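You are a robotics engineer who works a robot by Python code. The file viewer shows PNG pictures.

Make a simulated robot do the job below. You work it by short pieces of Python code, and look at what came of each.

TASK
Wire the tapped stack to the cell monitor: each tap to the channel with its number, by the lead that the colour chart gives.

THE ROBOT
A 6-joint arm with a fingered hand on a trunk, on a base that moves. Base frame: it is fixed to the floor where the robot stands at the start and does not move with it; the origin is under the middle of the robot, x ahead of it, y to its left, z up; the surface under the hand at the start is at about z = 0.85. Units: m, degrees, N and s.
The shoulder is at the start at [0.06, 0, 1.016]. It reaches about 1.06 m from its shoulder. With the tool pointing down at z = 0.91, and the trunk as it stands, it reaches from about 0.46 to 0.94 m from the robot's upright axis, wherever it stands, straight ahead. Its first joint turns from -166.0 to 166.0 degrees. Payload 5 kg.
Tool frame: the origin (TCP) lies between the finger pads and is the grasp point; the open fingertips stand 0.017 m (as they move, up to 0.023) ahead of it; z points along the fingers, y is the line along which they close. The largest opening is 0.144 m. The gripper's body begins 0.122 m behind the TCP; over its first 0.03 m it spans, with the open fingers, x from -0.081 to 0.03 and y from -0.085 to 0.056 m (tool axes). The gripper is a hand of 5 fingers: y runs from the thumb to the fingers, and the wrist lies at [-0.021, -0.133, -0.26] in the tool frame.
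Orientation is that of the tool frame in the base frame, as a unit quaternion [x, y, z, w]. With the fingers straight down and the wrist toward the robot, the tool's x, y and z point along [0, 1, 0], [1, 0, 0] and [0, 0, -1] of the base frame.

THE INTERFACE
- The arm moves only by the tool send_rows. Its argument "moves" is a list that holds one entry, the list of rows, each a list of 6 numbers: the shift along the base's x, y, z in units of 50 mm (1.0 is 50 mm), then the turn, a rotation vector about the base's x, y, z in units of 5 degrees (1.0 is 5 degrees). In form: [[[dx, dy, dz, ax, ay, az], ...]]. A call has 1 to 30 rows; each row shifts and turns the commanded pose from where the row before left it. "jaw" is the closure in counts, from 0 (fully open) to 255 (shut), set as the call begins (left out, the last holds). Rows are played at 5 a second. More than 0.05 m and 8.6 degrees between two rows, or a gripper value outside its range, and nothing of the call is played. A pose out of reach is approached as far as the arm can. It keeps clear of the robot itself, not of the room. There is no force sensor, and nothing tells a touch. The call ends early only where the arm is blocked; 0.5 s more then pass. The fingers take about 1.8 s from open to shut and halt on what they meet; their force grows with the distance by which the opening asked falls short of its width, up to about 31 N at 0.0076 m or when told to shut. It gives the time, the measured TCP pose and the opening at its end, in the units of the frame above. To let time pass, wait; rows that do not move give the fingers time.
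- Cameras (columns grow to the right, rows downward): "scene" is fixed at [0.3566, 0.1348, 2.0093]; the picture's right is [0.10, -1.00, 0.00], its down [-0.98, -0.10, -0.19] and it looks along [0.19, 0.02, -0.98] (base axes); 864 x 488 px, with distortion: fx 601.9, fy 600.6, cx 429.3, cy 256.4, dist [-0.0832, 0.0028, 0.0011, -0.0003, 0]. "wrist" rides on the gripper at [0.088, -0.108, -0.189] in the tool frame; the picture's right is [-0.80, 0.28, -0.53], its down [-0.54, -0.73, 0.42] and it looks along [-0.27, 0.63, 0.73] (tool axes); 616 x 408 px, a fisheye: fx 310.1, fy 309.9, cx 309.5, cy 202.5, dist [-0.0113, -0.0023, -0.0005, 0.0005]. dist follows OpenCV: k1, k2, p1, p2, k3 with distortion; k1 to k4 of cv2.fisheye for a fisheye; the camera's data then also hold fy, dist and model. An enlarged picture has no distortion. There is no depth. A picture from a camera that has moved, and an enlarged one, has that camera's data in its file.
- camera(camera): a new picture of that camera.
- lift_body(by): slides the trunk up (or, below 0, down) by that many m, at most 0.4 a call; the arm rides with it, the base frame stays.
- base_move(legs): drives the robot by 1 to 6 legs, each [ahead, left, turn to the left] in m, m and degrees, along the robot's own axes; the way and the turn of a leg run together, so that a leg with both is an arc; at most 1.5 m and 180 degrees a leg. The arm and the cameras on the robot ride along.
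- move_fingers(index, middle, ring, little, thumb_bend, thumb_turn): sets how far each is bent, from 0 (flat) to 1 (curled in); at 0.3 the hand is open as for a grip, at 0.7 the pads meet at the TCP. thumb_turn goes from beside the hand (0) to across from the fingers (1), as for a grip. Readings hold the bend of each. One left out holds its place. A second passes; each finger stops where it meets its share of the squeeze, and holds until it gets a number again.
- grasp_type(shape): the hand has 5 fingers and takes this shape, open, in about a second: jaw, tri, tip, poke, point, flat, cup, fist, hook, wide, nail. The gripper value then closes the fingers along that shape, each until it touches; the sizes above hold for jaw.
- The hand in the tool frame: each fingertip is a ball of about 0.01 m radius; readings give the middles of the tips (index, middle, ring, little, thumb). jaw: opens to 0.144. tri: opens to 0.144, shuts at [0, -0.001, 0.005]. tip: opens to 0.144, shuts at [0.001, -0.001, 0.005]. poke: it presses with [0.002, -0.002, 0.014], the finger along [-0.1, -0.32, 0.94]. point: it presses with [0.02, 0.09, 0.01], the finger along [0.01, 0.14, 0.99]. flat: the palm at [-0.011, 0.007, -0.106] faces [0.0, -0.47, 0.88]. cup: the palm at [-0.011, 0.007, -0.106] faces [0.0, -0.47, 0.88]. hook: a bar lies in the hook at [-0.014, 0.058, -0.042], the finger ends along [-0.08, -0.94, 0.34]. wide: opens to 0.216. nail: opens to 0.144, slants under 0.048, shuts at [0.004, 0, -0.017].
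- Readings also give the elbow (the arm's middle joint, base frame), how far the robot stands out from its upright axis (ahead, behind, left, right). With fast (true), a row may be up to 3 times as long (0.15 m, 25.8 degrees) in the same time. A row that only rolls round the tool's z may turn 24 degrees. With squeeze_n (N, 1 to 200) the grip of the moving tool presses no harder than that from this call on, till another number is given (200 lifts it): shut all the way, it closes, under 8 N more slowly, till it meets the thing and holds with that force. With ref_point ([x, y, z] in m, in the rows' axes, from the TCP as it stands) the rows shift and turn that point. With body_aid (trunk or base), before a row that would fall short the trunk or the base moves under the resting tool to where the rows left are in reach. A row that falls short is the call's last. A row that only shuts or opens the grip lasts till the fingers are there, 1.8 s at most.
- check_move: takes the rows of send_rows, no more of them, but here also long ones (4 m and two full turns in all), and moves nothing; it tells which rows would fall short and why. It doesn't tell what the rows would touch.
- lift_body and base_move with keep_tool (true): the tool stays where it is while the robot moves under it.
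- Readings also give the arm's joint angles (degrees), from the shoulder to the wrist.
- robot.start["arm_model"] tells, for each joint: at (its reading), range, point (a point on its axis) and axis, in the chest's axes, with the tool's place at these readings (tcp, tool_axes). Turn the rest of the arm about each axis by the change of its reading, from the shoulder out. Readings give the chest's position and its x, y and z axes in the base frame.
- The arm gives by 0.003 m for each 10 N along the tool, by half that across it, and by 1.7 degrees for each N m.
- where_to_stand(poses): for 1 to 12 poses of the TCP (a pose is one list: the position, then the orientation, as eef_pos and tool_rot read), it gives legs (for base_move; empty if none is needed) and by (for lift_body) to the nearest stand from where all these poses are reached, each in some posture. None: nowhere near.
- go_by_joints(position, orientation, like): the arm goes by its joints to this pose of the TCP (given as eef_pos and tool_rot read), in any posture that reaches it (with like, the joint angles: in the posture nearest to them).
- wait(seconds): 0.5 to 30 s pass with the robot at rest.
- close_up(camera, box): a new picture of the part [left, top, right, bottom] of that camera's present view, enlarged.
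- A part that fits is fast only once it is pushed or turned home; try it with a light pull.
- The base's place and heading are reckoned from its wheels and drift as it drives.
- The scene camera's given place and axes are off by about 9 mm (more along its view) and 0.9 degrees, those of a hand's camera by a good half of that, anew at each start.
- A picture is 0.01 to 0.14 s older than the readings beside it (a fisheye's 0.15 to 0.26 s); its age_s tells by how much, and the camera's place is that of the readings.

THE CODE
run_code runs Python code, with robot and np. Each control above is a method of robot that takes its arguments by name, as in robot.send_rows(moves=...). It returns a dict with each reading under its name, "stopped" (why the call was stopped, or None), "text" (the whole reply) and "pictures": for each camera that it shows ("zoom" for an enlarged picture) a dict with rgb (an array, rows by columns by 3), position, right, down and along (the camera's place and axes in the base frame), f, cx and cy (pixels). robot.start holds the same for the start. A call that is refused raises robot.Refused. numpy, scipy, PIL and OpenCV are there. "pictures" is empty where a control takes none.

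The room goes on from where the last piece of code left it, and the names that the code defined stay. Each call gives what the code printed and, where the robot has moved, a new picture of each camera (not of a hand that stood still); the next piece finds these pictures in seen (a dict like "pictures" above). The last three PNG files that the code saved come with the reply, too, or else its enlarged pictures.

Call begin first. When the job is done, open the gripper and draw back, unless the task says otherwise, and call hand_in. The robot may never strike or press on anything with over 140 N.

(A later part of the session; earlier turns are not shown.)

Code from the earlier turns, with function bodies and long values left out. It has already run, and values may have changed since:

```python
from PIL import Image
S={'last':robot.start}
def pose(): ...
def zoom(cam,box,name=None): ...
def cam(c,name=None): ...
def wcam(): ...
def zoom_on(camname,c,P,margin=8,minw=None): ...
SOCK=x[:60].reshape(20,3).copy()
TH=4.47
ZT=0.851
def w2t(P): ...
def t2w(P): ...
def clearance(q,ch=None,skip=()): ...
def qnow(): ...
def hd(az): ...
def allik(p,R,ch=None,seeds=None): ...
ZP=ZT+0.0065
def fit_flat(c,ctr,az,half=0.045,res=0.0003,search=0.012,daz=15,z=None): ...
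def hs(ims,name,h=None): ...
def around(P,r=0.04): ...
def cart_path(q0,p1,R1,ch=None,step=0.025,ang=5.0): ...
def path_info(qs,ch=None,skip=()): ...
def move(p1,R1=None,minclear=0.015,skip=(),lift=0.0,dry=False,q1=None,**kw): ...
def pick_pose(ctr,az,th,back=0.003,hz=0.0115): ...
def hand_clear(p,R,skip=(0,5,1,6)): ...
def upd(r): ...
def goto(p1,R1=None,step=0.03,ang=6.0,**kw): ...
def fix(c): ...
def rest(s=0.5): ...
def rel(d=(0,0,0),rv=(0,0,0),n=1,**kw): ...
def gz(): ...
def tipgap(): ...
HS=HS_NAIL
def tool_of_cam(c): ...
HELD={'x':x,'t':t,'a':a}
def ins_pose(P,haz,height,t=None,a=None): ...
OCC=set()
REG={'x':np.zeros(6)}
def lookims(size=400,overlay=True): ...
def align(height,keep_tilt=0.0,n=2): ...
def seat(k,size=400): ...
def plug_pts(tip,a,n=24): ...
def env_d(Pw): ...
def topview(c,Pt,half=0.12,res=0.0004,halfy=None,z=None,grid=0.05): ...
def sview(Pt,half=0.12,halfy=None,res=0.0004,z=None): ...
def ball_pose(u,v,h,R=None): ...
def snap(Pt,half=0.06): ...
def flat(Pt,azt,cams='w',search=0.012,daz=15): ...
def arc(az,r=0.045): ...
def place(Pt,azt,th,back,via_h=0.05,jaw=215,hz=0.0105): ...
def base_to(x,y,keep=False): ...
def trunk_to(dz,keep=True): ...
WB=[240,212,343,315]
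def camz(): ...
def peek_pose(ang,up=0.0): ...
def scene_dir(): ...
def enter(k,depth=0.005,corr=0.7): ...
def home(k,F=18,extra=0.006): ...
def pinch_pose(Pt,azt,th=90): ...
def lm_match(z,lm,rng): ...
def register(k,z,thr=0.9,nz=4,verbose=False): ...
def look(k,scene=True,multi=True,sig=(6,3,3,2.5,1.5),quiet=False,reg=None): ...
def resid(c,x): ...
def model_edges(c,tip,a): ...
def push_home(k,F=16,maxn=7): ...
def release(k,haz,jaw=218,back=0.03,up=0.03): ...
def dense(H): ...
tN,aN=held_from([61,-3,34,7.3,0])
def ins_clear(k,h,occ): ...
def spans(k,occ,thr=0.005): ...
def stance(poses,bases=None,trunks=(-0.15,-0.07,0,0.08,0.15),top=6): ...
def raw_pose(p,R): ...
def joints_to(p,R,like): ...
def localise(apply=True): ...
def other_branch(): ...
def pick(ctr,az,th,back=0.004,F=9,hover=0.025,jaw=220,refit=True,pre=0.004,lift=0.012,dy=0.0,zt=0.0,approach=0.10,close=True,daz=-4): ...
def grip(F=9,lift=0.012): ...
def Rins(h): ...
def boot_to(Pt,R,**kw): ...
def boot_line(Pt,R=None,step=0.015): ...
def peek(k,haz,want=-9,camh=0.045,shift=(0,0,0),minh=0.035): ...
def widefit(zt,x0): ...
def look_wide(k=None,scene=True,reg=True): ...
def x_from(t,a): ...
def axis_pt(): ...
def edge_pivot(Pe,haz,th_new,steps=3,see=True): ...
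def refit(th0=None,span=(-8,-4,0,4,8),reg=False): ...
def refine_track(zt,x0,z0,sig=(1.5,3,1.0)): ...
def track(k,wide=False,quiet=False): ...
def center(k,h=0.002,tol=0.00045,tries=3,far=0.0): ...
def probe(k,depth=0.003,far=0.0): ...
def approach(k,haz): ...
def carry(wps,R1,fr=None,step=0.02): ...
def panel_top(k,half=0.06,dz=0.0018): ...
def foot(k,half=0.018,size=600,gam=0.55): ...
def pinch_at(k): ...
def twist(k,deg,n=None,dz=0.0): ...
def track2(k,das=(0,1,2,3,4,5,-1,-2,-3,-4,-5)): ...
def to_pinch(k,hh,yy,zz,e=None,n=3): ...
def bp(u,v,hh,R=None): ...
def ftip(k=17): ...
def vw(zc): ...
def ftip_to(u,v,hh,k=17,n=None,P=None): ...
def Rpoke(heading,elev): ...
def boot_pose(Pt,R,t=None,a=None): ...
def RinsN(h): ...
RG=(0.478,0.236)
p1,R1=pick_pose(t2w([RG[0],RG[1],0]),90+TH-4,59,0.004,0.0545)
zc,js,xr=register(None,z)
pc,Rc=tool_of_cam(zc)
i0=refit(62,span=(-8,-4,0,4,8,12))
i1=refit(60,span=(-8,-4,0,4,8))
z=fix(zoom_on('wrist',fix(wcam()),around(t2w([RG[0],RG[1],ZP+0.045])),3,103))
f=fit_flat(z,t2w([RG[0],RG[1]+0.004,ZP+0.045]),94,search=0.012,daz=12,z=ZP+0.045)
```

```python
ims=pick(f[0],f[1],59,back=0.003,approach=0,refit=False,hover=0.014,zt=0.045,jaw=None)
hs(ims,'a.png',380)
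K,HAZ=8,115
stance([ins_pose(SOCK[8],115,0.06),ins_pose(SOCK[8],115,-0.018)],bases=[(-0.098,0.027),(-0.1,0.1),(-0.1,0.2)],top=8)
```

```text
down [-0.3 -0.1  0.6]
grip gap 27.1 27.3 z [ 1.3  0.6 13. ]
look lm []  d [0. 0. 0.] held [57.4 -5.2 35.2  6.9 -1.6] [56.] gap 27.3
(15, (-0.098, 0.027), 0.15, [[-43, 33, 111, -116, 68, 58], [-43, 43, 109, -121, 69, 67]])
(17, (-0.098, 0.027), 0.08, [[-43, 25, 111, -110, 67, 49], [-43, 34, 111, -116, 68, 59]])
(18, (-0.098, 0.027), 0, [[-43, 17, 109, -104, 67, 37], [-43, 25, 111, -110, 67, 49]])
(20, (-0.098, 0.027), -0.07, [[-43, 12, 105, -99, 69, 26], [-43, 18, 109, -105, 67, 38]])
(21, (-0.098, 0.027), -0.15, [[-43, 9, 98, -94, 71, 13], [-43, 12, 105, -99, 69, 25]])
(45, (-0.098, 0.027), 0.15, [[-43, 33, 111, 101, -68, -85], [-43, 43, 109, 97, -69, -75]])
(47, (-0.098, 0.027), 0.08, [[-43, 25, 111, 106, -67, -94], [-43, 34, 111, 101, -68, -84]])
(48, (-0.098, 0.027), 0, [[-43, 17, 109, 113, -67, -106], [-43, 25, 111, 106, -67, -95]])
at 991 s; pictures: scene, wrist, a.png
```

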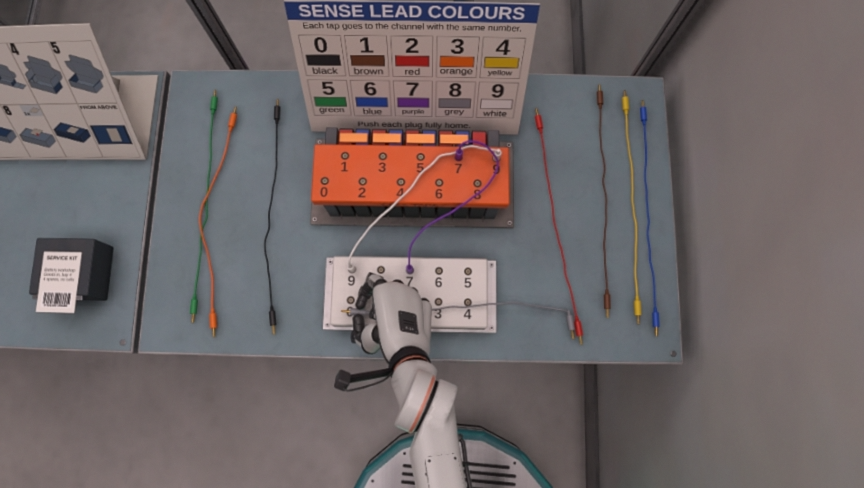

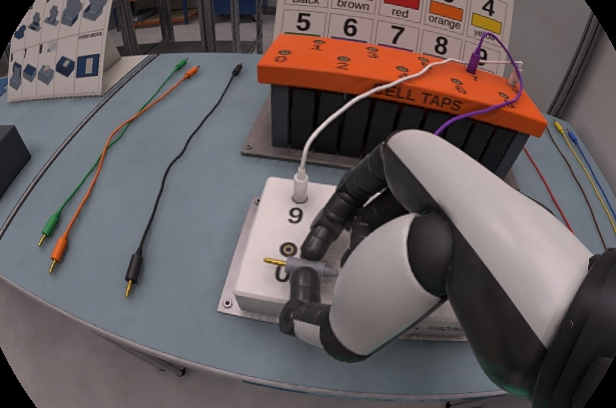

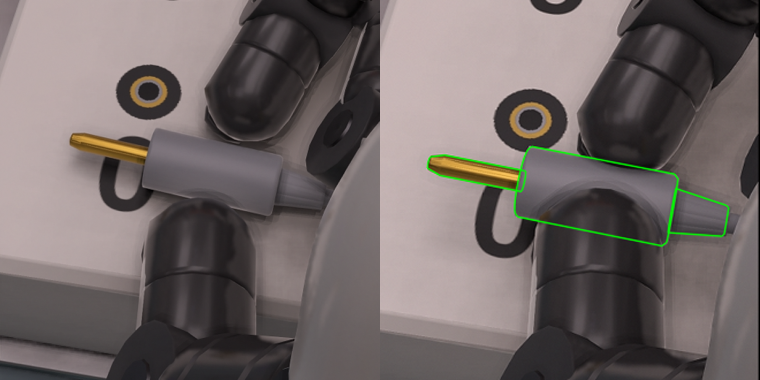

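```python
R=pose()[1]; p1,_=boot_pose((0.47,0.258,0.935),R,HELD['t'],HELD['a']); print(move(p1,R,dry=True,minclear=0.0)); goto(p1,R,step=0.01); rest()
a=sview((0.53,-0.05),0.16,0.15,0.0008)
p2,R2=boot_pose((0.49,0.21,1.01),Rins(115),HELD['t'],HELD['a']); p1,_=boot_pose((0.48,0.22,1.0),R,HELD['t'],HELD['a'])
goto(p1,R,step=0.02); print(path_info(cart_path(qnow(),p2,R2))); print(move(p2,R2,dry=True))
hs([a,sview((0.53,-0.05),0.16,0.15,0.0008)],'a.png')
```

```text
{'n': 2, 'clear': (0.0227, 'mon', 0), 'margin': 24.8, 'q6': 26.4, 'end': [-23, -10, 120, 5, 27, 22]}
{'n': 19, 'clear': (0.0552, 'plug9', 1), 'margin': 35.4, 'q6': 41.0, 'end': [-48, 2, 109, -96, 76, 17]}
{'n': 19, 'clear': (0.0552, 'plug9', 1), 'margin': 35.4, 'q6': 41.0, 'end': [-48, 2, 109, -96, 76, 17]}
at 995 s; pictures: scene, wrist, a.png
```

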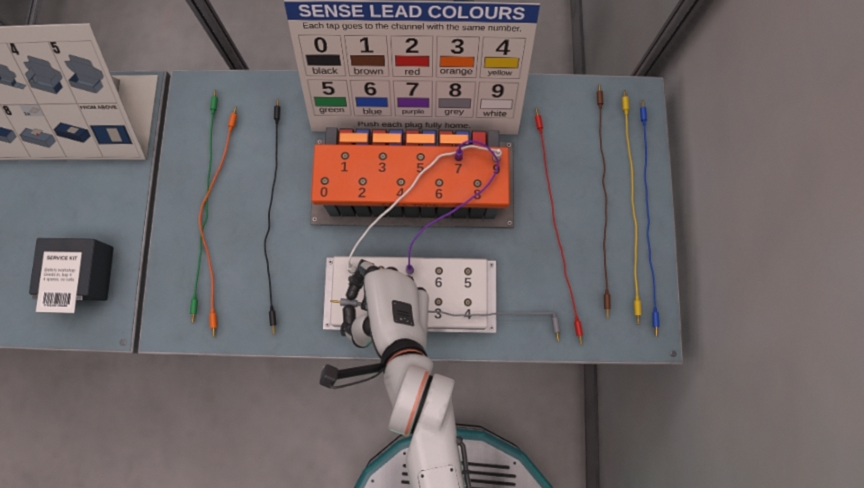

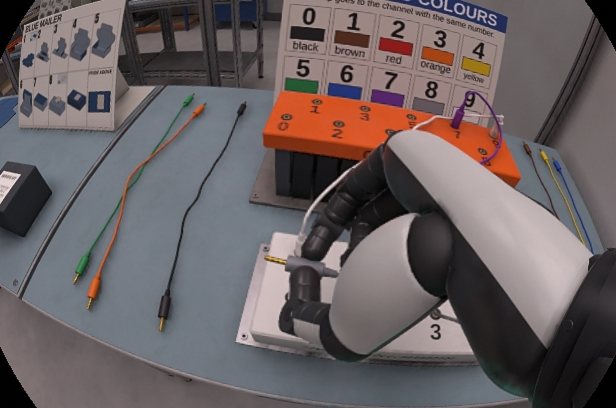

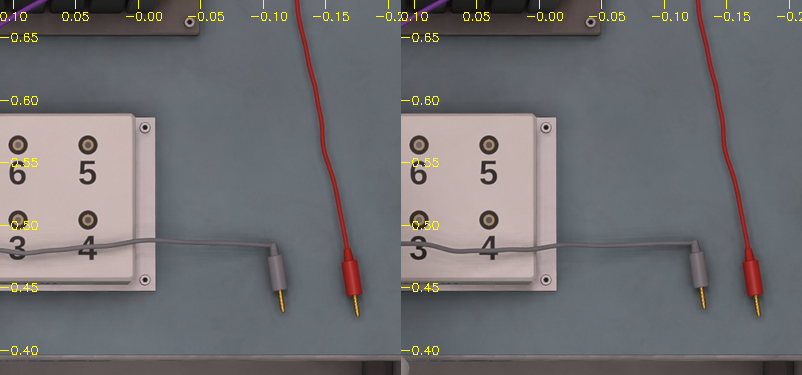

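```python
carry([(0.485,0.215,1.005),(0.49,0.21,1.01)],Rins(115)); rest()
i0=refit()
ims=peek(K,HAZ,want=-9-0.8*max(0,60-HELD['x'][0]))
hs([i0]+ims,'a.png',380)
```

```text
refit [([61.6, -2.8, 35.1, 7.6, -1.2], 53), ([61.5, -2.7, 35.1, 7.3, -1.3], 52), ([61.5, -2.7, 35.1, 7.3, -1.3], 52), ([53.1, 1.8, 37.3, 6.6, -1.7], 37)]
peek ang -8 up 0 [-8.8 -8.9]
look lm [14] [0.1  0.11 0.04] d [0.  0.2 0. ] held [65.6 -4.8 34.8  6.9 -2.4] [52. 44.] gap 27.7
[([65.6, -4.8, 34.8, 6.9, -2.4], 139), ([65.6, -4.8, 34.8, 6.9, -2.4], 139), ([58.7, -1.0, 35.4, 8.3, -1.6], 98), ([58.6, -0.9, 35.4, 8.3, -1.7], 98)]
at 1001 s; pictures: scene, wrist, a.png
```

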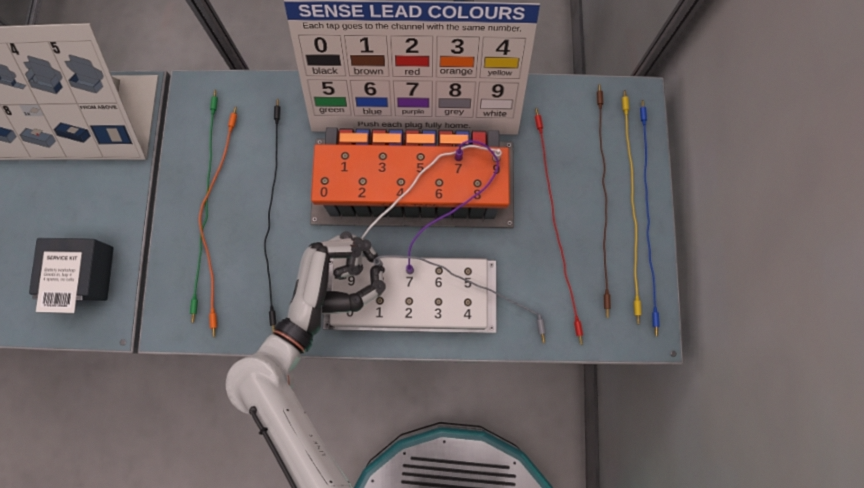

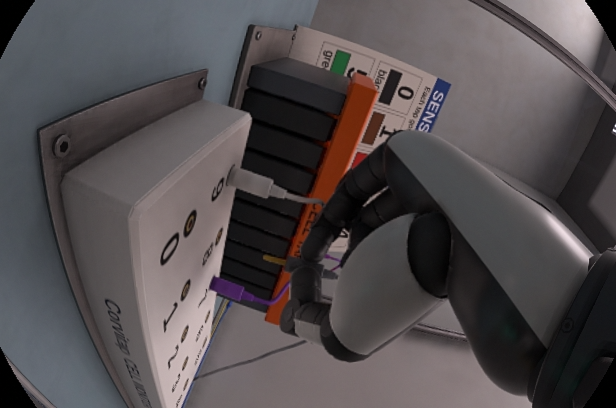

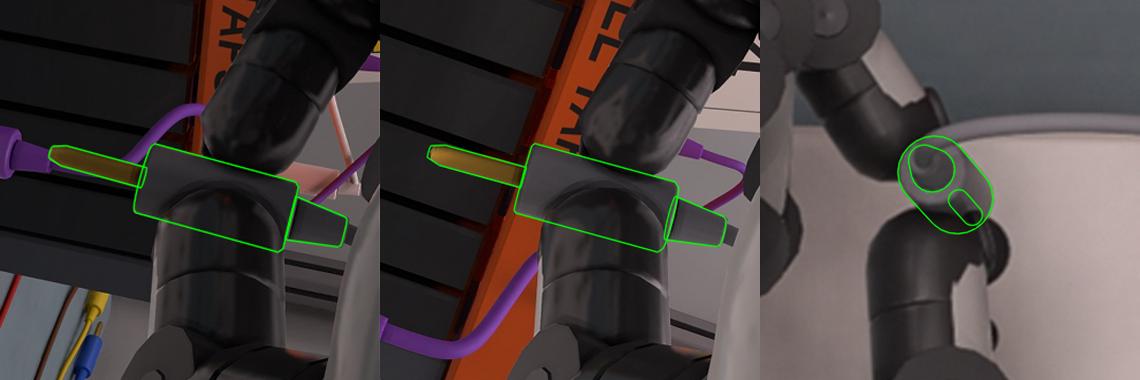

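```python
for hh in (105,110,115,120,125): print(hh,hand_clear(*ins_pose(SOCK[8],hh,-0.018),skip=()),end=' | ')
print()
approach(K,HAZ); center(K); hs(lookims(420)+[foot(K,half=0.03)],'a.png',420)
```

```text
105 (0.0054, 'mon', 6) | 110 (0.0054, 'mon', 6) | 115 (0.0054, 'mon', 6) | 120 (0.0054, 'mon', 6) | 125 (0.0054, 'mon', 6) | 
track lm [11] 0.18 held [66.7 -4.3 34.6  6.9 -2.5] [63.] gap 27.4 | far,left,z [ 0.2  1.  12. ] tilt [-0.4  1.1]
track lm [6] 0.16 held [65.8 -4.7 34.6  6.9 -2.5] [62.] gap 27.6 | far,left,z [ 0.6 -0.1  3.6] tilt [ 0.1 -0.2]
track lm [7] 0.14 held [65.5 -4.8 34.7  6.9 -2.5] [60.] gap 27.6 | far,left,z [1.  0.4 1.8] tilt [ 0.  -0.5]
track lm [6] 0.14 held [65.6 -4.8 34.6  6.9 -2.5] [59.] gap 27.6 | far,left,z [0.4 0.9 2. ] tilt [ 0.2 -0.4]
track lm [7] 0.13 held [66.5 -4.4 34.5  6.9 -2.6] [63.] gap 26.8 | far,left,z [-0.7  0.4  2. ] tilt [0.1 0.6]
at 1007 s; pictures: scene, wrist, a.png
```

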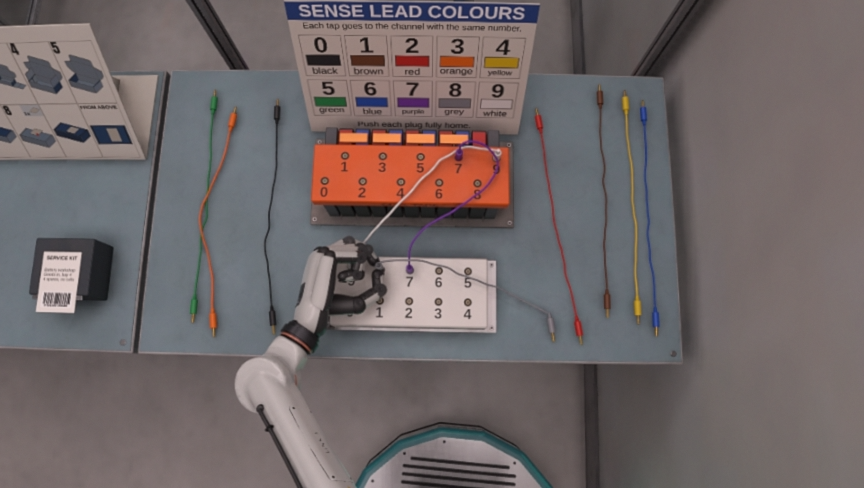

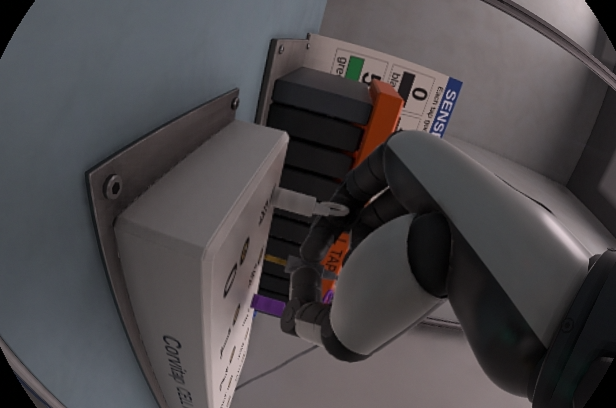

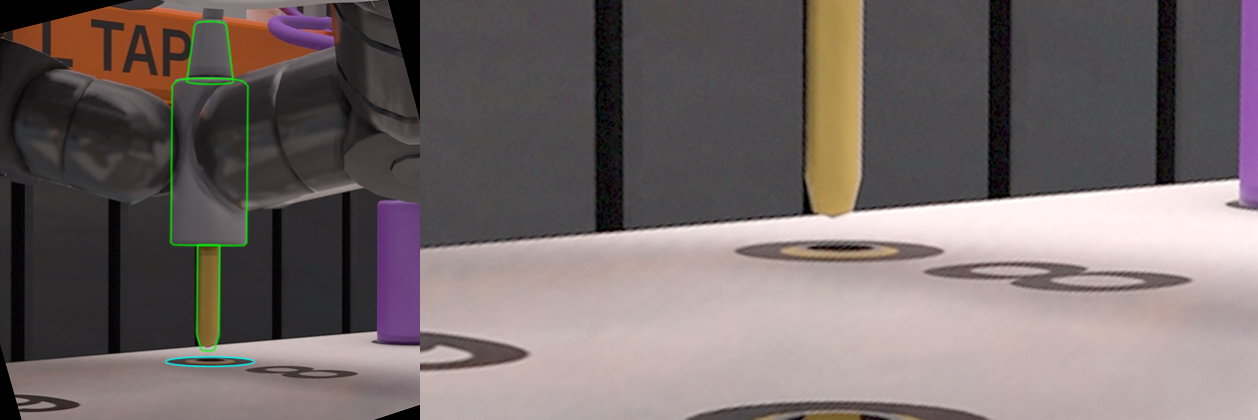

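```python
np.set_printoptions(suppress=True)
for hh in (115,128):
    p,R=ins_pose(SOCK[8],hh,-0.018); H=w2t(p+R.apply(HS[:,:3]))-w2t(SOCK[9]); print(hh); print(np.round(np.c_[H,HS[:,3]][[0,1,2,3,4,10,11,12,13,14,15]]*1000).astype(int).tolist())
c=fix(wcam()); z=zoom_on('wrist',c,around(SOCK[9]+[0,0,0.04],0.035),3)
hs([(255*(np.asarray(z['rgb'])/255.)**0.6).astype(np.uint8),sview((0.60,0.22),0.08,0.08,0.0003,z=0.94)],'a.png',520)
```

```text
115
[[19, -41, 18, 10], [39, -27, 21, 11], [42, 5, 31, 12], [28, 29, 38, 12], [11, 54, 44, 15], [25, -17, 45, 11], [-3, -27, 43, 10], [23, -22, 70, 11], [-9, -29, 69, 10], [13, -25, 95, 11], [-13, -29, 90, 10]]
128
[[16, -37, 18, 10], [32, -19, 21, 11], [27, 13, 31, 12], [9, 33, 38, 12], [-13, 54, 44, 15], [16, -12, 45, 11], [-9, -29, 43, 10], [15, -18, 70, 11], [-14, -32, 69, 10], [7, -23, 95, 11], [-18, -32, 90, 10]]
at 1007 s; pictures: a.png
```

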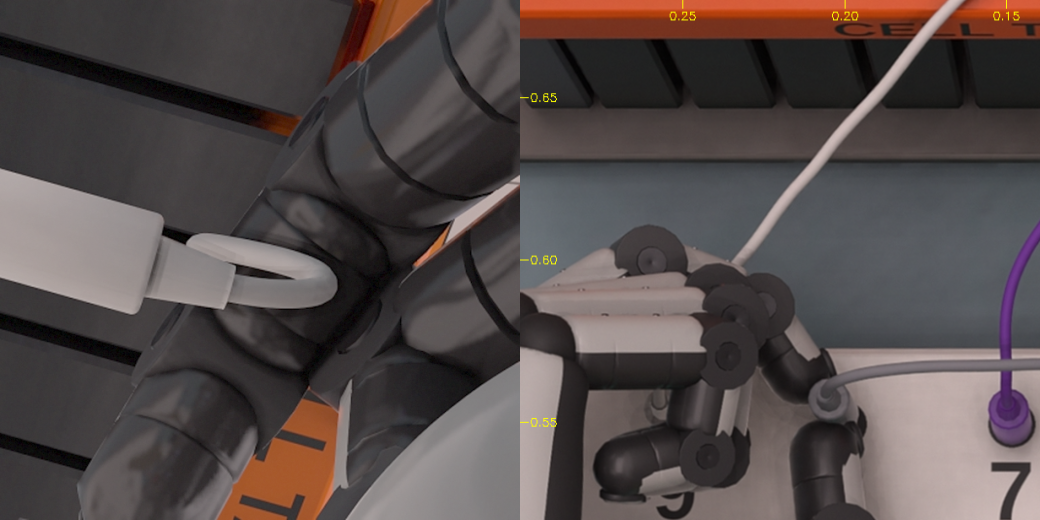

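```python
track(K); center(K,tries=2); ok=probe(K)
hs(lookims(420)+[foot(K,half=0.03)],'a.png',420)
```

```text
track lm [6] 0.13 held [66.4 -4.4 34.4  6.9 -2.6] [62.] gap 26.8 | far,left,z [-0.8  0.3  2.1] tilt [0.1 0.5]
track lm [6] 0.11 held [65.5 -4.8 34.5  6.9 -2.6] [59.] gap 26.6 | far,left,z [-0.  -0.9  1.8] tilt [ 0.2 -0.5]
track lm [6] 0.11 held [65.4 -4.8 34.5  6.9 -2.6] [58.] gap 26.6 | far,left,z [0.1 0.3 1.9] tilt [ 0.2 -0.6]
track lm [1] 1.1 held [66.2 -4.5 34.4  6.9 -2.7] [54.] gap 26.6 | far,left,z [-0.1 -0.1 -2.7] tilt [0.1 0.5]
probe True
at 1011 s; pictures: scene, wrist, a.png
```

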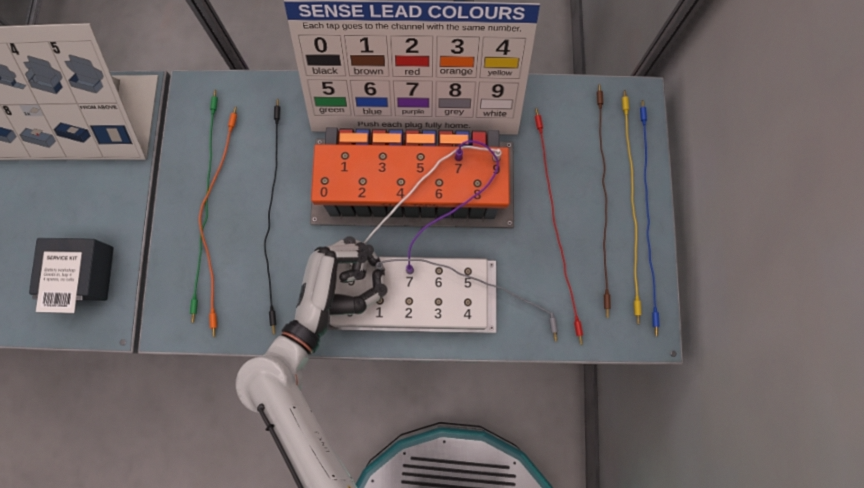

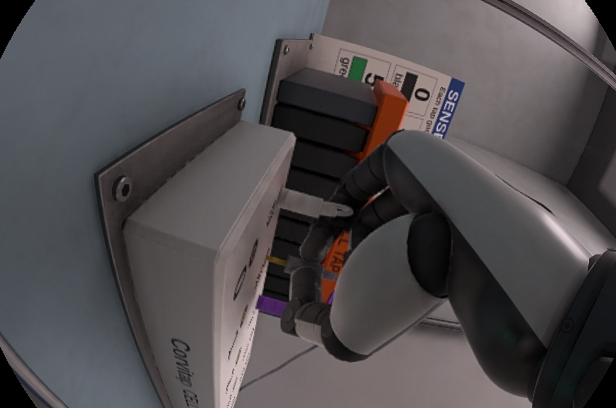

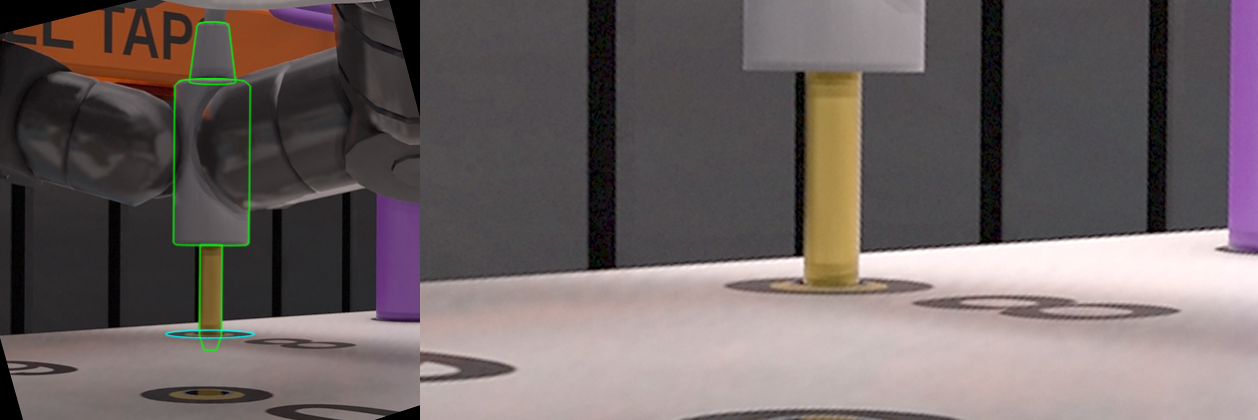

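```python
def push_to(k,depth,F=19,maxn=8):
    rel(squeeze_n=F)
    for i in range(maxn):
        e=S['look']['e']
        if e[2]<-depth: break
        step=0.0045 if e[2]>-0.009 else 0.003
        rel([0,0,-step],n=2); rest(); e,a=track(k,True)
        if tipgap()<22 or S['look']['sc'][0]<12: print('LOST?'); break
    return S['look']['e'][2]
def gam(im,g=0.6): return (255*(np.asarray(im)/255.)**g).astype(np.uint8)
push_to(K,0.0115)
c=fix(wcam()); z=zoom_on('wrist',c,around(SOCK[9]+[0,0,0.03],0.035),3)
hs([gam(z['rgb']),sview((0.68,0.13),0.16,0.13,0.0005,z=0.97)],'a.png',520)
```

```text
track lm [1] 1.39 held [65.9 -4.6 34.   6.9 -2.7] [49.] gap 26.7 | far,left,z [ 0.2  0.  -5.8] tilt [0.1 0.1]
track lm [1] 0.97 held [65.4 -4.8 33.8  6.9 -2.5] [44.] gap 26.8 | far,left,z [-0.1 -0.  -9.2] tilt [ 0.2 -0.4]
track lm [] 1.2 held [65.6 -4.7 33.6  6.9 -2.5] [43.] gap 26.8 | far,left,z [ -0.4   1.  -11.7] tilt [ 0.3 -0.2]
at 1015 s; pictures: scene, wrist, a.png
```

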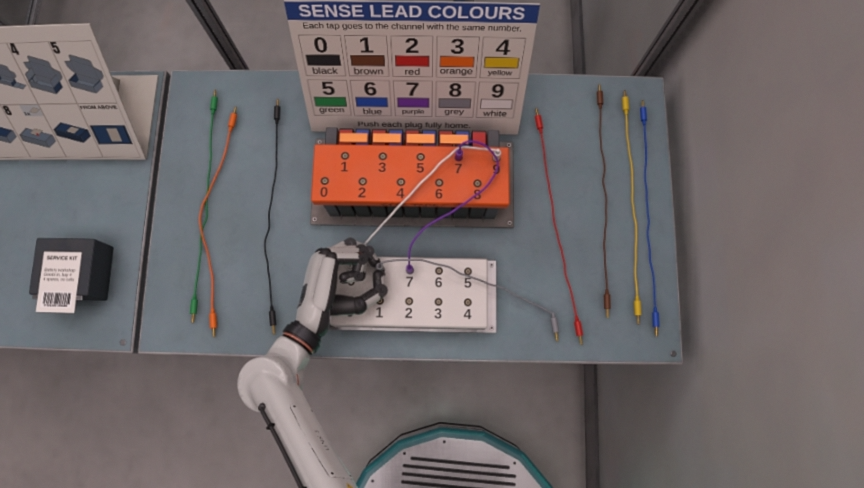

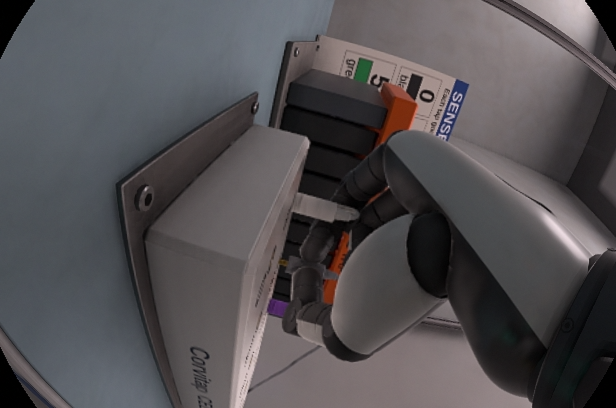

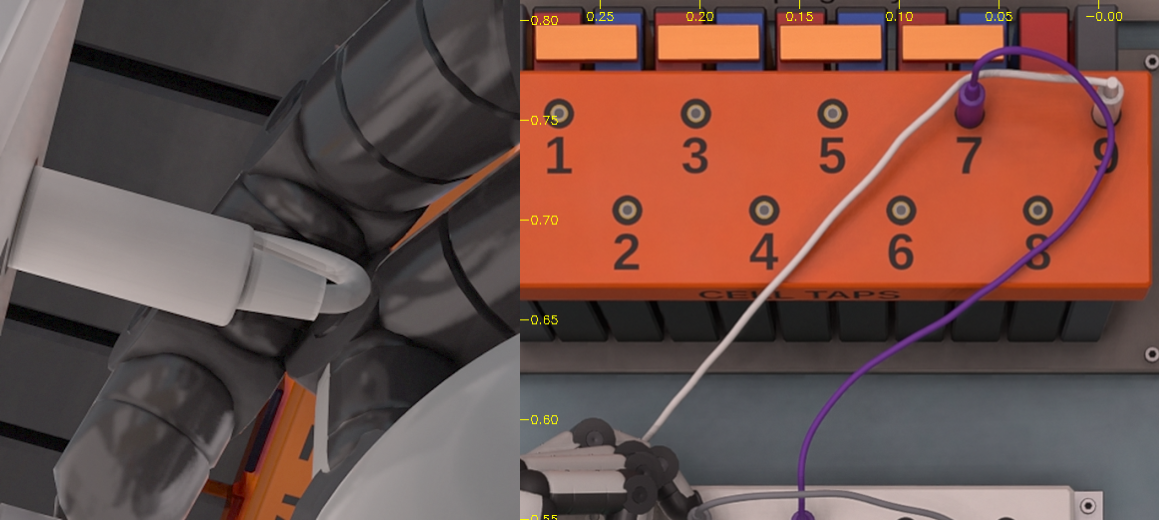

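```python
push_to(K,0.0173,maxn=6)
c=fix(wcam()); z=zoom_on('wrist',c,around(SOCK[9]+[0,0,0.03],0.035),3)
hs([gam(z['rgb'])]+lookims(420)+[foot(K)],'a.png',420)
```

```text
track lm [] 1.2 held [65.5 -4.8 32.9  6.9 -2.5] [37.] gap 27.0 | far,left,z [  0.2  -0.5 -13.2] tilt [ 0.4 -0.3]
track lm [] 1.2 held [64.3 -5.3 32.3  6.9 -2.6] [36.] gap 27.0 | far,left,z [ -0.6  -0.  -13.4] tilt [ 0.4 -1.5]
track lm [] 1.2 held [64.4 -5.3 31.8  6.9 -2.6] [34.] gap 27.0 | far,left,z [  0.7  -0.3 -16. ] tilt [ 0.4 -1.2]
track lm [] 1.2 held [64.6 -5.2 31.9  6.9 -2.6] [26.] gap 27.0 | far,left,z [ -0.4  -1.1 -18.7] tilt [ 0.5 -1. ]
at 1021 s; pictures: scene, wrist, a.png
```

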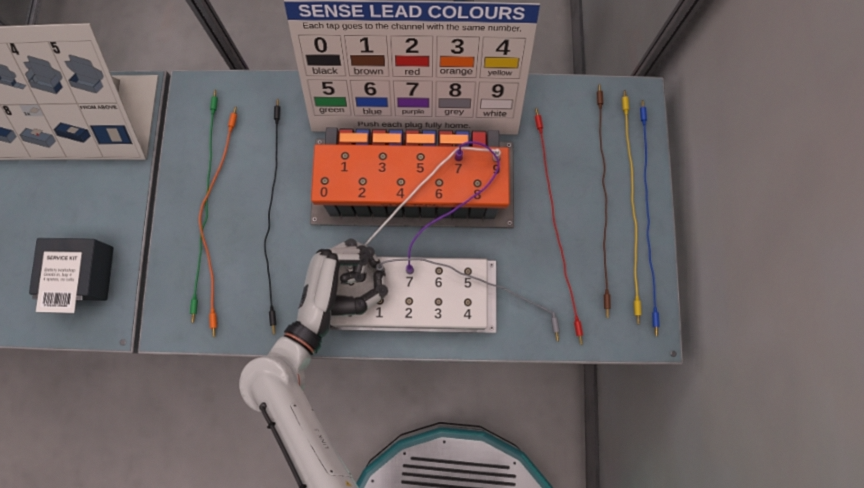

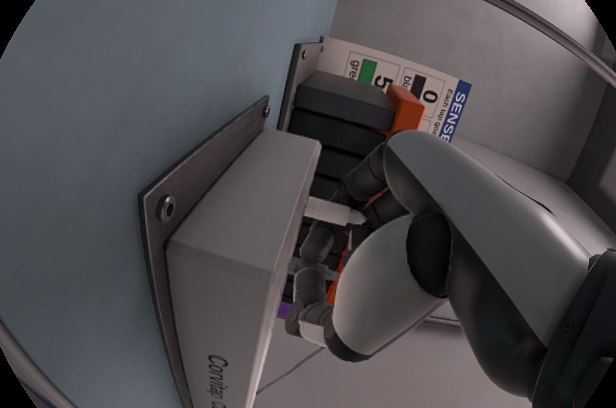

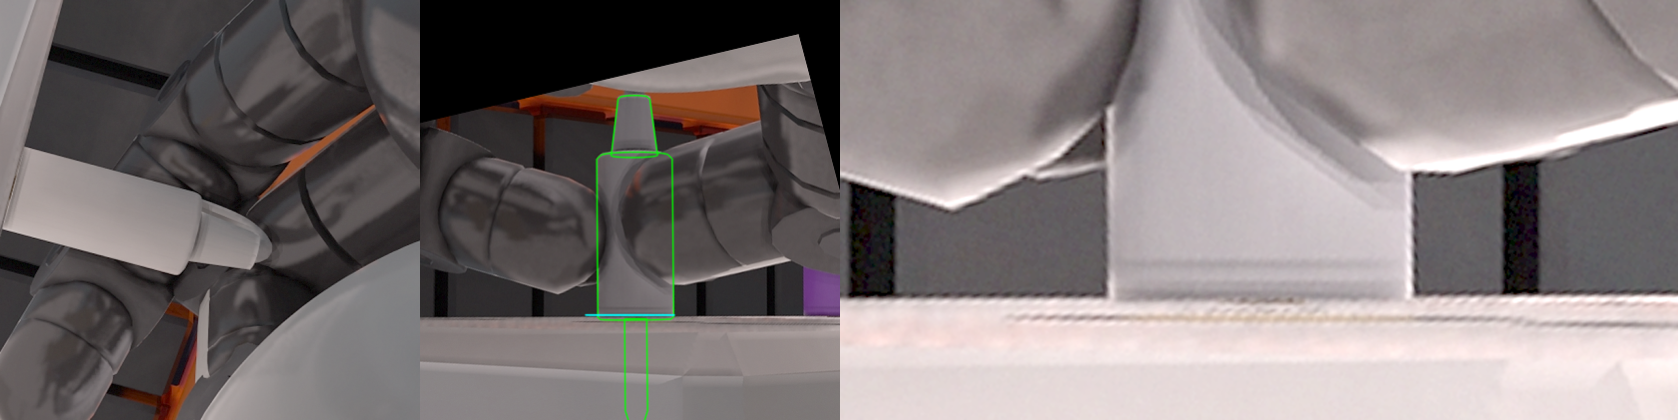

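```python
h=hd(HAZ)
rel([0,0,0.005]); rel(jaw=220,squeeze_n=9); rest(); OCC.add(8)
rel(h*0.006+[0,0,0.012],n=3); rel(h*0.006+[0,0,0.012],n=2); rest()
REG['x']=np.zeros(6); s=seat(8,330); a=[foot(k) for k in (8,9,7)]
rel(h*0.02+[0,0,0.06],n=4); rest()
Image.fromarray(np.vstack(a)).save('a.png'); hs([sview((0.62,0.06),0.26,0.21,0.0006,z=0.92)],'b.png')
```

```text
seat view 8 [7, 7] [1.4 1.4 0.1]
at 1027 s; pictures: scene, wrist, a.png, b.png
```

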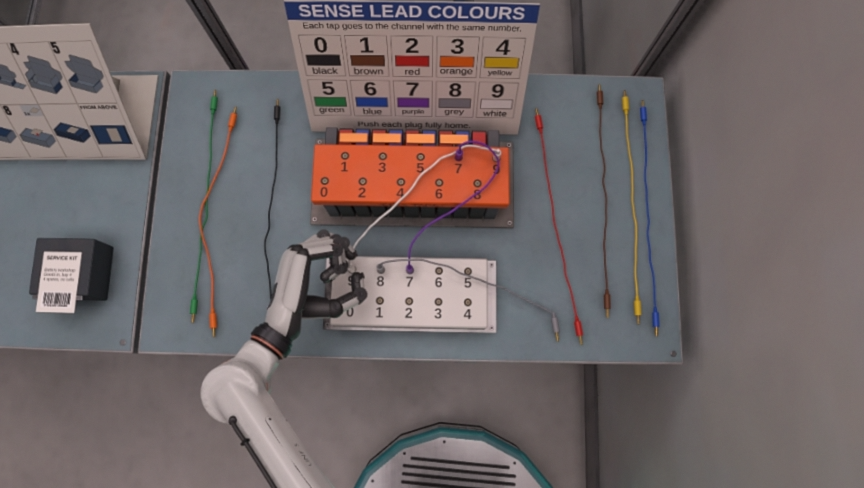

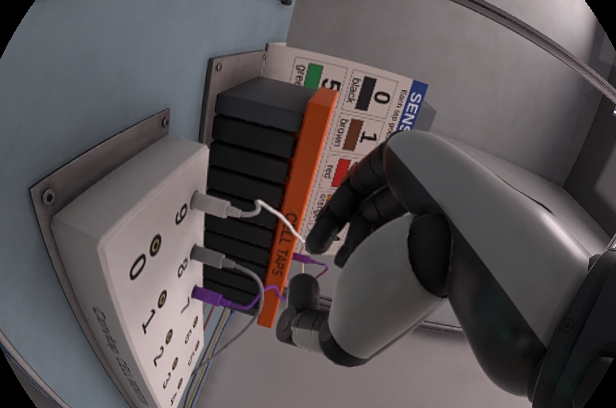

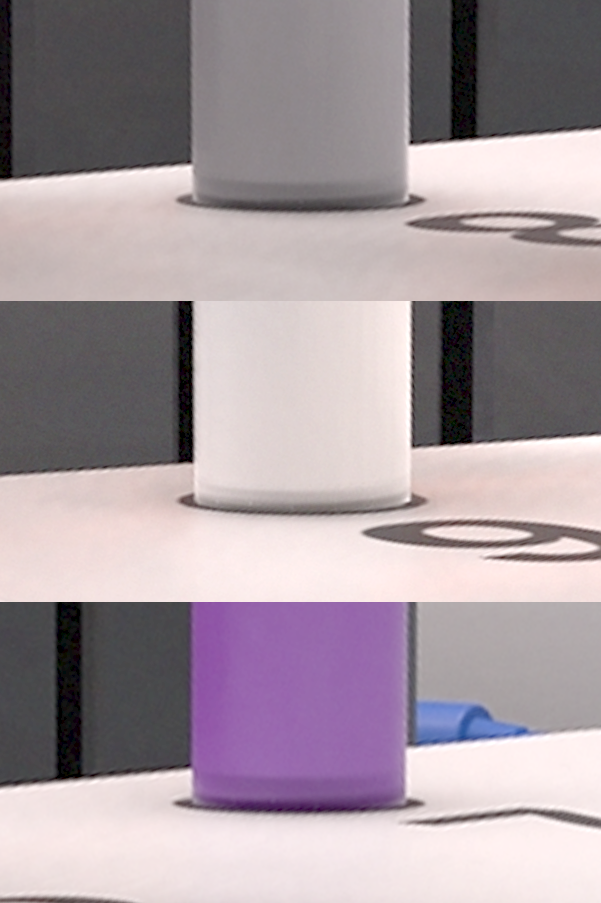

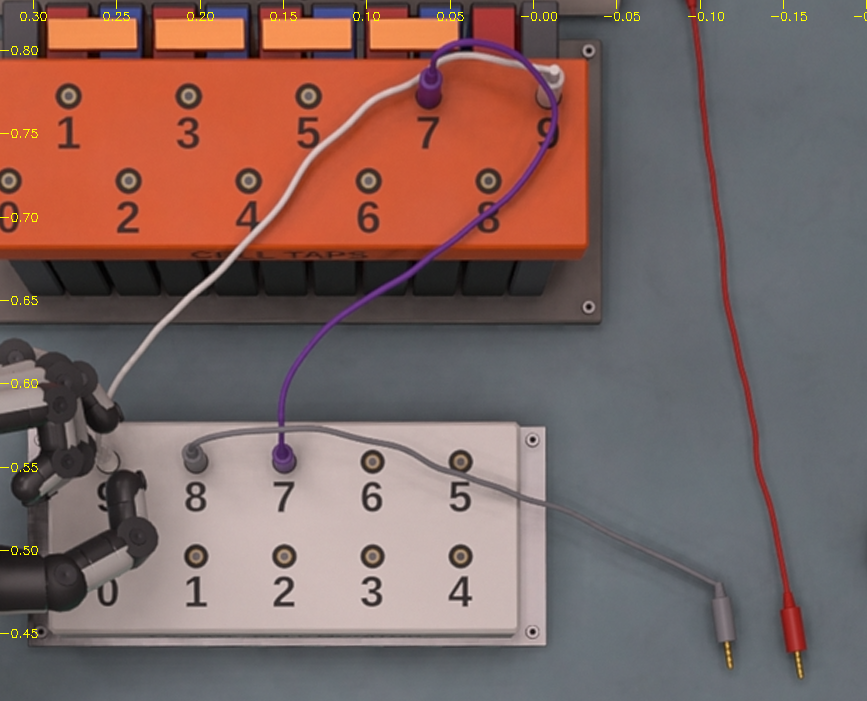

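```python
p,R=pose(); move(p+[0,0,0.12],R); rest()
f=flat((0.462,-0.128),187,'s'); GC,GA=f[0],f[1]
pp=pick_pose(GC,GA-4,59,0.004,0.0095); H=w2t(pp[0]+pp[1].apply(HS[:,:3])); print(np.round(np.c_[H-[0,0,ZT],HS[:,3]][[0,1,5,6,7]],3)); print(hand_clear(*pp))
for hh in (175,190,205):
    print(hh,round(ins_clear(18,hh,OCC)*1000,1)); stance([pp,ins_pose(SOCK[18],hh,-0.018,tN,aN)],bases=[(-0.1,0.03),(-0.1,0.15),(-0.1,0.3),(-0.03,0.2)],top=4)
hs([f[3]],'a.png')
```

```text
flat s [ 0.4637 -0.1274] az_t 187.5 score 6.0
[[ 0.466 -0.107  0.009  0.01 ]
 [ 0.467 -0.083  0.015  0.011]
 [ 0.47  -0.147  0.009  0.01 ]
 [ 0.476 -0.175  0.017  0.012]
 [ 0.498 -0.185  0.058  0.015]]
(0.0045, 'table', 14)
175 35.3
(294, (-0.1, 0.03), 0.08, [[19, 65, 53, -110, -132, 119], [7, 29, 106, -58, -50, -10]])
(300, (-0.1, 0.03), 0.15, [[19, 72, 49, -115, -126, 114], [7, 36, 106, -50, -54, -19]])
(313, (-0.03, 0.2), 0.15, [[33, 75, 43, -118, -136, 109], [28, 35, 109, -63, -68, -12]])
(484, (-0.1, 0.03), 0.15, [[19, 72, 49, -23, 126, -154], [7, 36, 106, 102, 54, 133]])
190 38.0
(250, (-0.1, 0.03), 0.08, [[19, 65, 53, -110, -132, 119], [12, 35, 96, -72, -67, 3]])
(255, (-0.1, 0.03), 0.15, [[19, 72, 49, -115, -126, 114], [12, 42, 96, -67, -67, -5]])
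(276, (-0.03, 0.2), 0.15, [[33, 75, 43, -118, -136, 109], [31, 41, 97, -75, -82, -1]])
(451, (-0.1, 0.03), 0.15, [[19, 72, 49, -23, 126, -154], [12, 42, 96, 76, 67, 138]])
205 29.1
(214, (-0.1, 0.03), 0.08, [[19, 65, 53, -110, -132, 119], [15, 43, 82, -78, -85, 14]])
(217, (-0.1, 0.03), 0.15, [[19, 72, 49, -115, -126, 114], [15, 49, 82, -77, -83, 7]])
(243, (-0.03, 0.2), 0.15, [[33, 75, 43, -118, -136, 109], [31, 50, 81, -81, -99, 10]])
(415, (-0.1, 0.03), 0.15, [[19, 72, 49, -23, 126, -154], [15, 50, 82, 55, 83, 139]])
at 1029 s; pictures: scene, wrist, a.png
```

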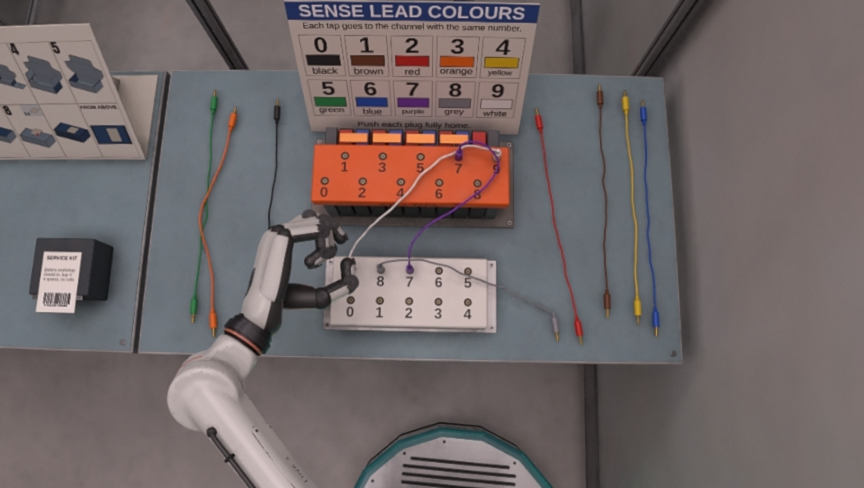

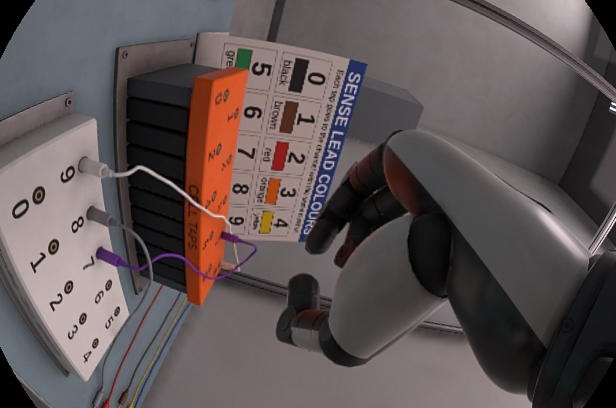

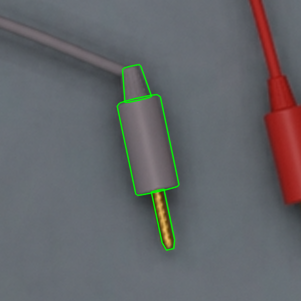

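```python
im=sview((0.69,-0.2),0.20,0.30,0.0006); hs([im],'a.png')
G={}
for nm,P,az_ in (('red n',(0.462,-0.173),188),('red f',(0.875,-0.11),5),('brown n',(0.515,-0.228),180),('brown f',(0.935,-0.24),0),('yel n',(0.505,-0.288),180),('yel f',(0.925,-0.295),0),('blue n',(0.485,-0.322),180),('blue f',(0.905,-0.33),0)):
    print(nm,end=' '); G[nm]=flat(P,az_,'s',search=0.02)
hs([g[3] for g in G.values()],'b.png',200)
```

```text
red n flat s [ 0.4574 -0.1712] az_t 189.0 score 10.1
red f flat s [ 0.8762 -0.1034] az_t 9.0 score 9.8
brown n flat s [ 0.5099 -0.228 ] az_t 179.5 score 8.2
brown f flat s [ 0.9342 -0.2319] az_t -0.5 score 8.0
yel n flat s [ 0.4984 -0.2868] az_t 180.5 score 10.3
yel f flat s [ 0.9224 -0.285 ] az_t -0.0 score 10.0
blue n flat s [ 0.4765 -0.3213] az_t 180.0 score 8.9
blue f flat s [ 0.9005 -0.3215] az_t -0.0 score 8.5
at 1029 s; pictures: a.png, b.png
```

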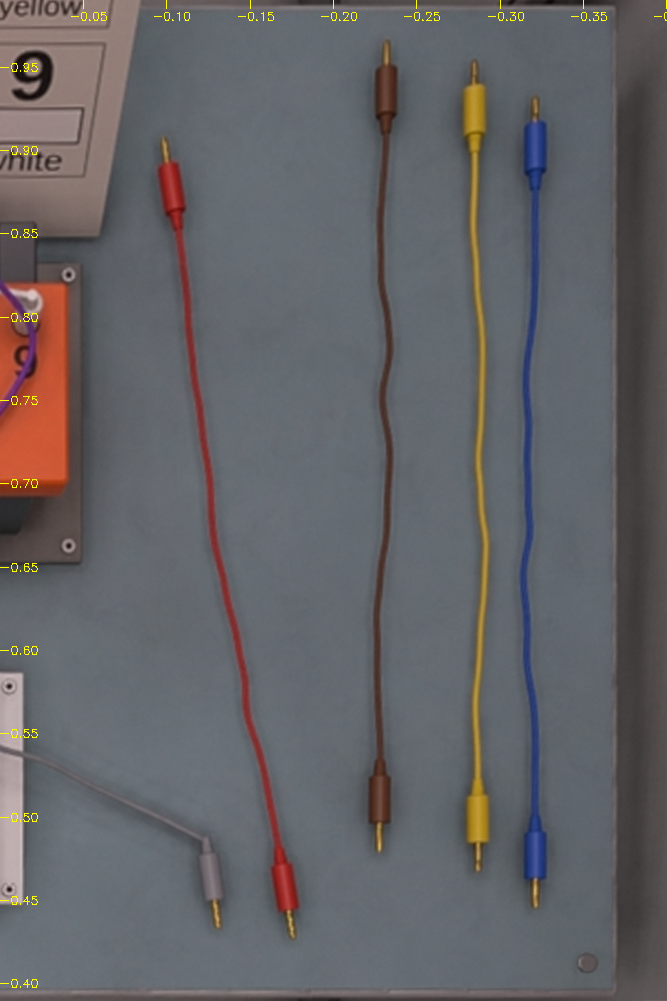

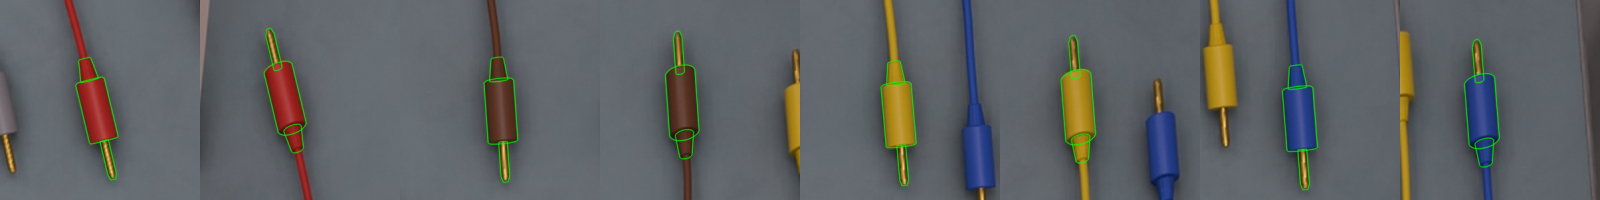

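```python
upd(robot.grasp_type(shape='poke'))
Rk=Rpoke(-25,55)
for P in ((0.457,-0.149,0.0105),(0.457,-0.19,0.0105),(0.54,-0.19,0.0105)): print(hand_clear(*ball_pose(*P,Rk)), w2t(ball_pose(*P,Rk)[0]+Rk.apply([-0.021,-0.133,-0.26])))
o=stance([ball_pose(0.457,-0.149,0.0105,Rk),ball_pose(0.54,-0.19,0.0105,Rk),pp],bases=[(-0.098,0.027)],top=6)
```

```text
(0.0447, 'table', 7) [ 0.303  -0.2978  1.0669]
(0.0112, 'wall', 23) [ 0.303  -0.3388  1.0669]
(0.0112, 'wall', 23) [ 0.386  -0.3388  1.0669]
(201, (-0.098, 0.027), 0.08, [[40, 30, 116, -90, -75, 25], [37, 40, 98, -91, -77, 34], [19, 64, 54, -111, -131, 119]])
(209, (-0.098, 0.027), 0.15, [[40, 39, 114, -87, -72, 15], [37, 48, 96, -89, -74, 27], [19, 71, 51, -115, -125, 113]])
(458, (-0.098, 0.027), 0.15, [[40, 39, 114, 53, 72, 155], [37, 48, 96, 50, 74, 165], [19, 72, 51, -23, 125, -154]])
at 1030 s; pictures: scene, wrist
```

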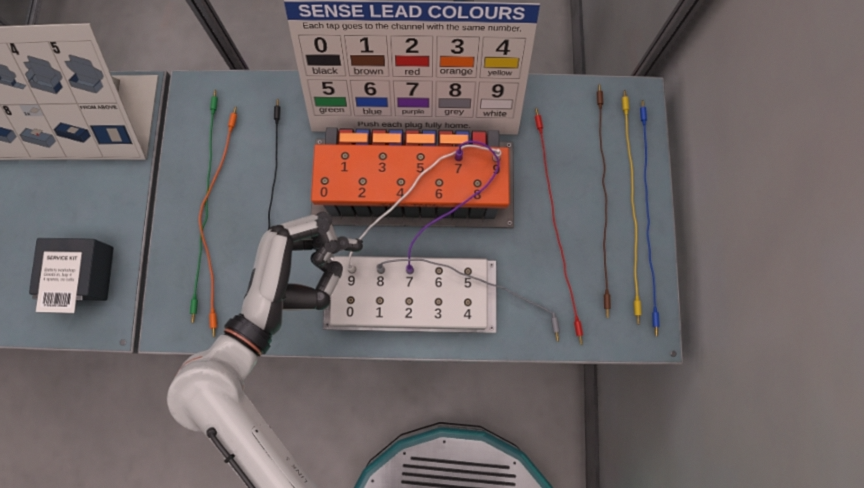

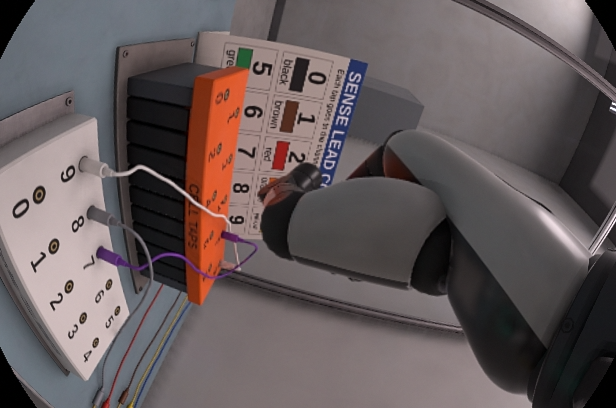

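```python
rest(); print(S['last']['fingertips'])
Rk=Rpoke(-45,55)
p,R=pose(); trunk_to(0.08); move([0.55,0.15,1.27],R); 
p1,R1=ball_pose(0.52,0.08,0.40,Rk)
def switch_to(p1,R1,sg):
    q=qnow(); c=[x for x in allik(p1,R1) if x[5]*sg>0]; c.sort(key=lambda x:np.abs(x-q).sum()); print(q,c)
    for q1 in c:
        cl=min((clearance(q+(q1-q)*t) for t in np.linspace(0,1,25)),key=lambda c:c[0]); print('sweep',cl)
        if cl[0]>0.05: joints_to(p1,R1,q1); return
    raise RuntimeError('no clear sweep')
switch_to(p1,R1,-1); rest()
print(move(*ball_pose(0.457,-0.149,0.10,Rk),dry=True))
```

```text
[[0.0032, -0.0009, 0.0033], [-0.0123, -0.0047, -0.0658], [-0.0348, -0.0098, -0.0788], [-0.0528, -0.0123, -0.0874], [0.0093, -0.0053, -0.0584]]
[-36.2   0.2   0.  104.2 -98.7  68.8   7.2] [array([   2.3041,  -14.398 ,    0.    ,  108.6873, -123.7185,  -49.17  ,  103.0305])]
sweep (0.2986, 'stack', 1)
joints [2.2, -14.4, 0.0, 108.6, -123.9, -49.3, 103.2]
{'n': 16, 'clear': (0.1024, 'table', 6), 'margin': 17.7, 'q6': 49.0, 'end': [38, 10, 128, -83, -62, 32]}
at 1042 s; pictures: scene, wrist
```

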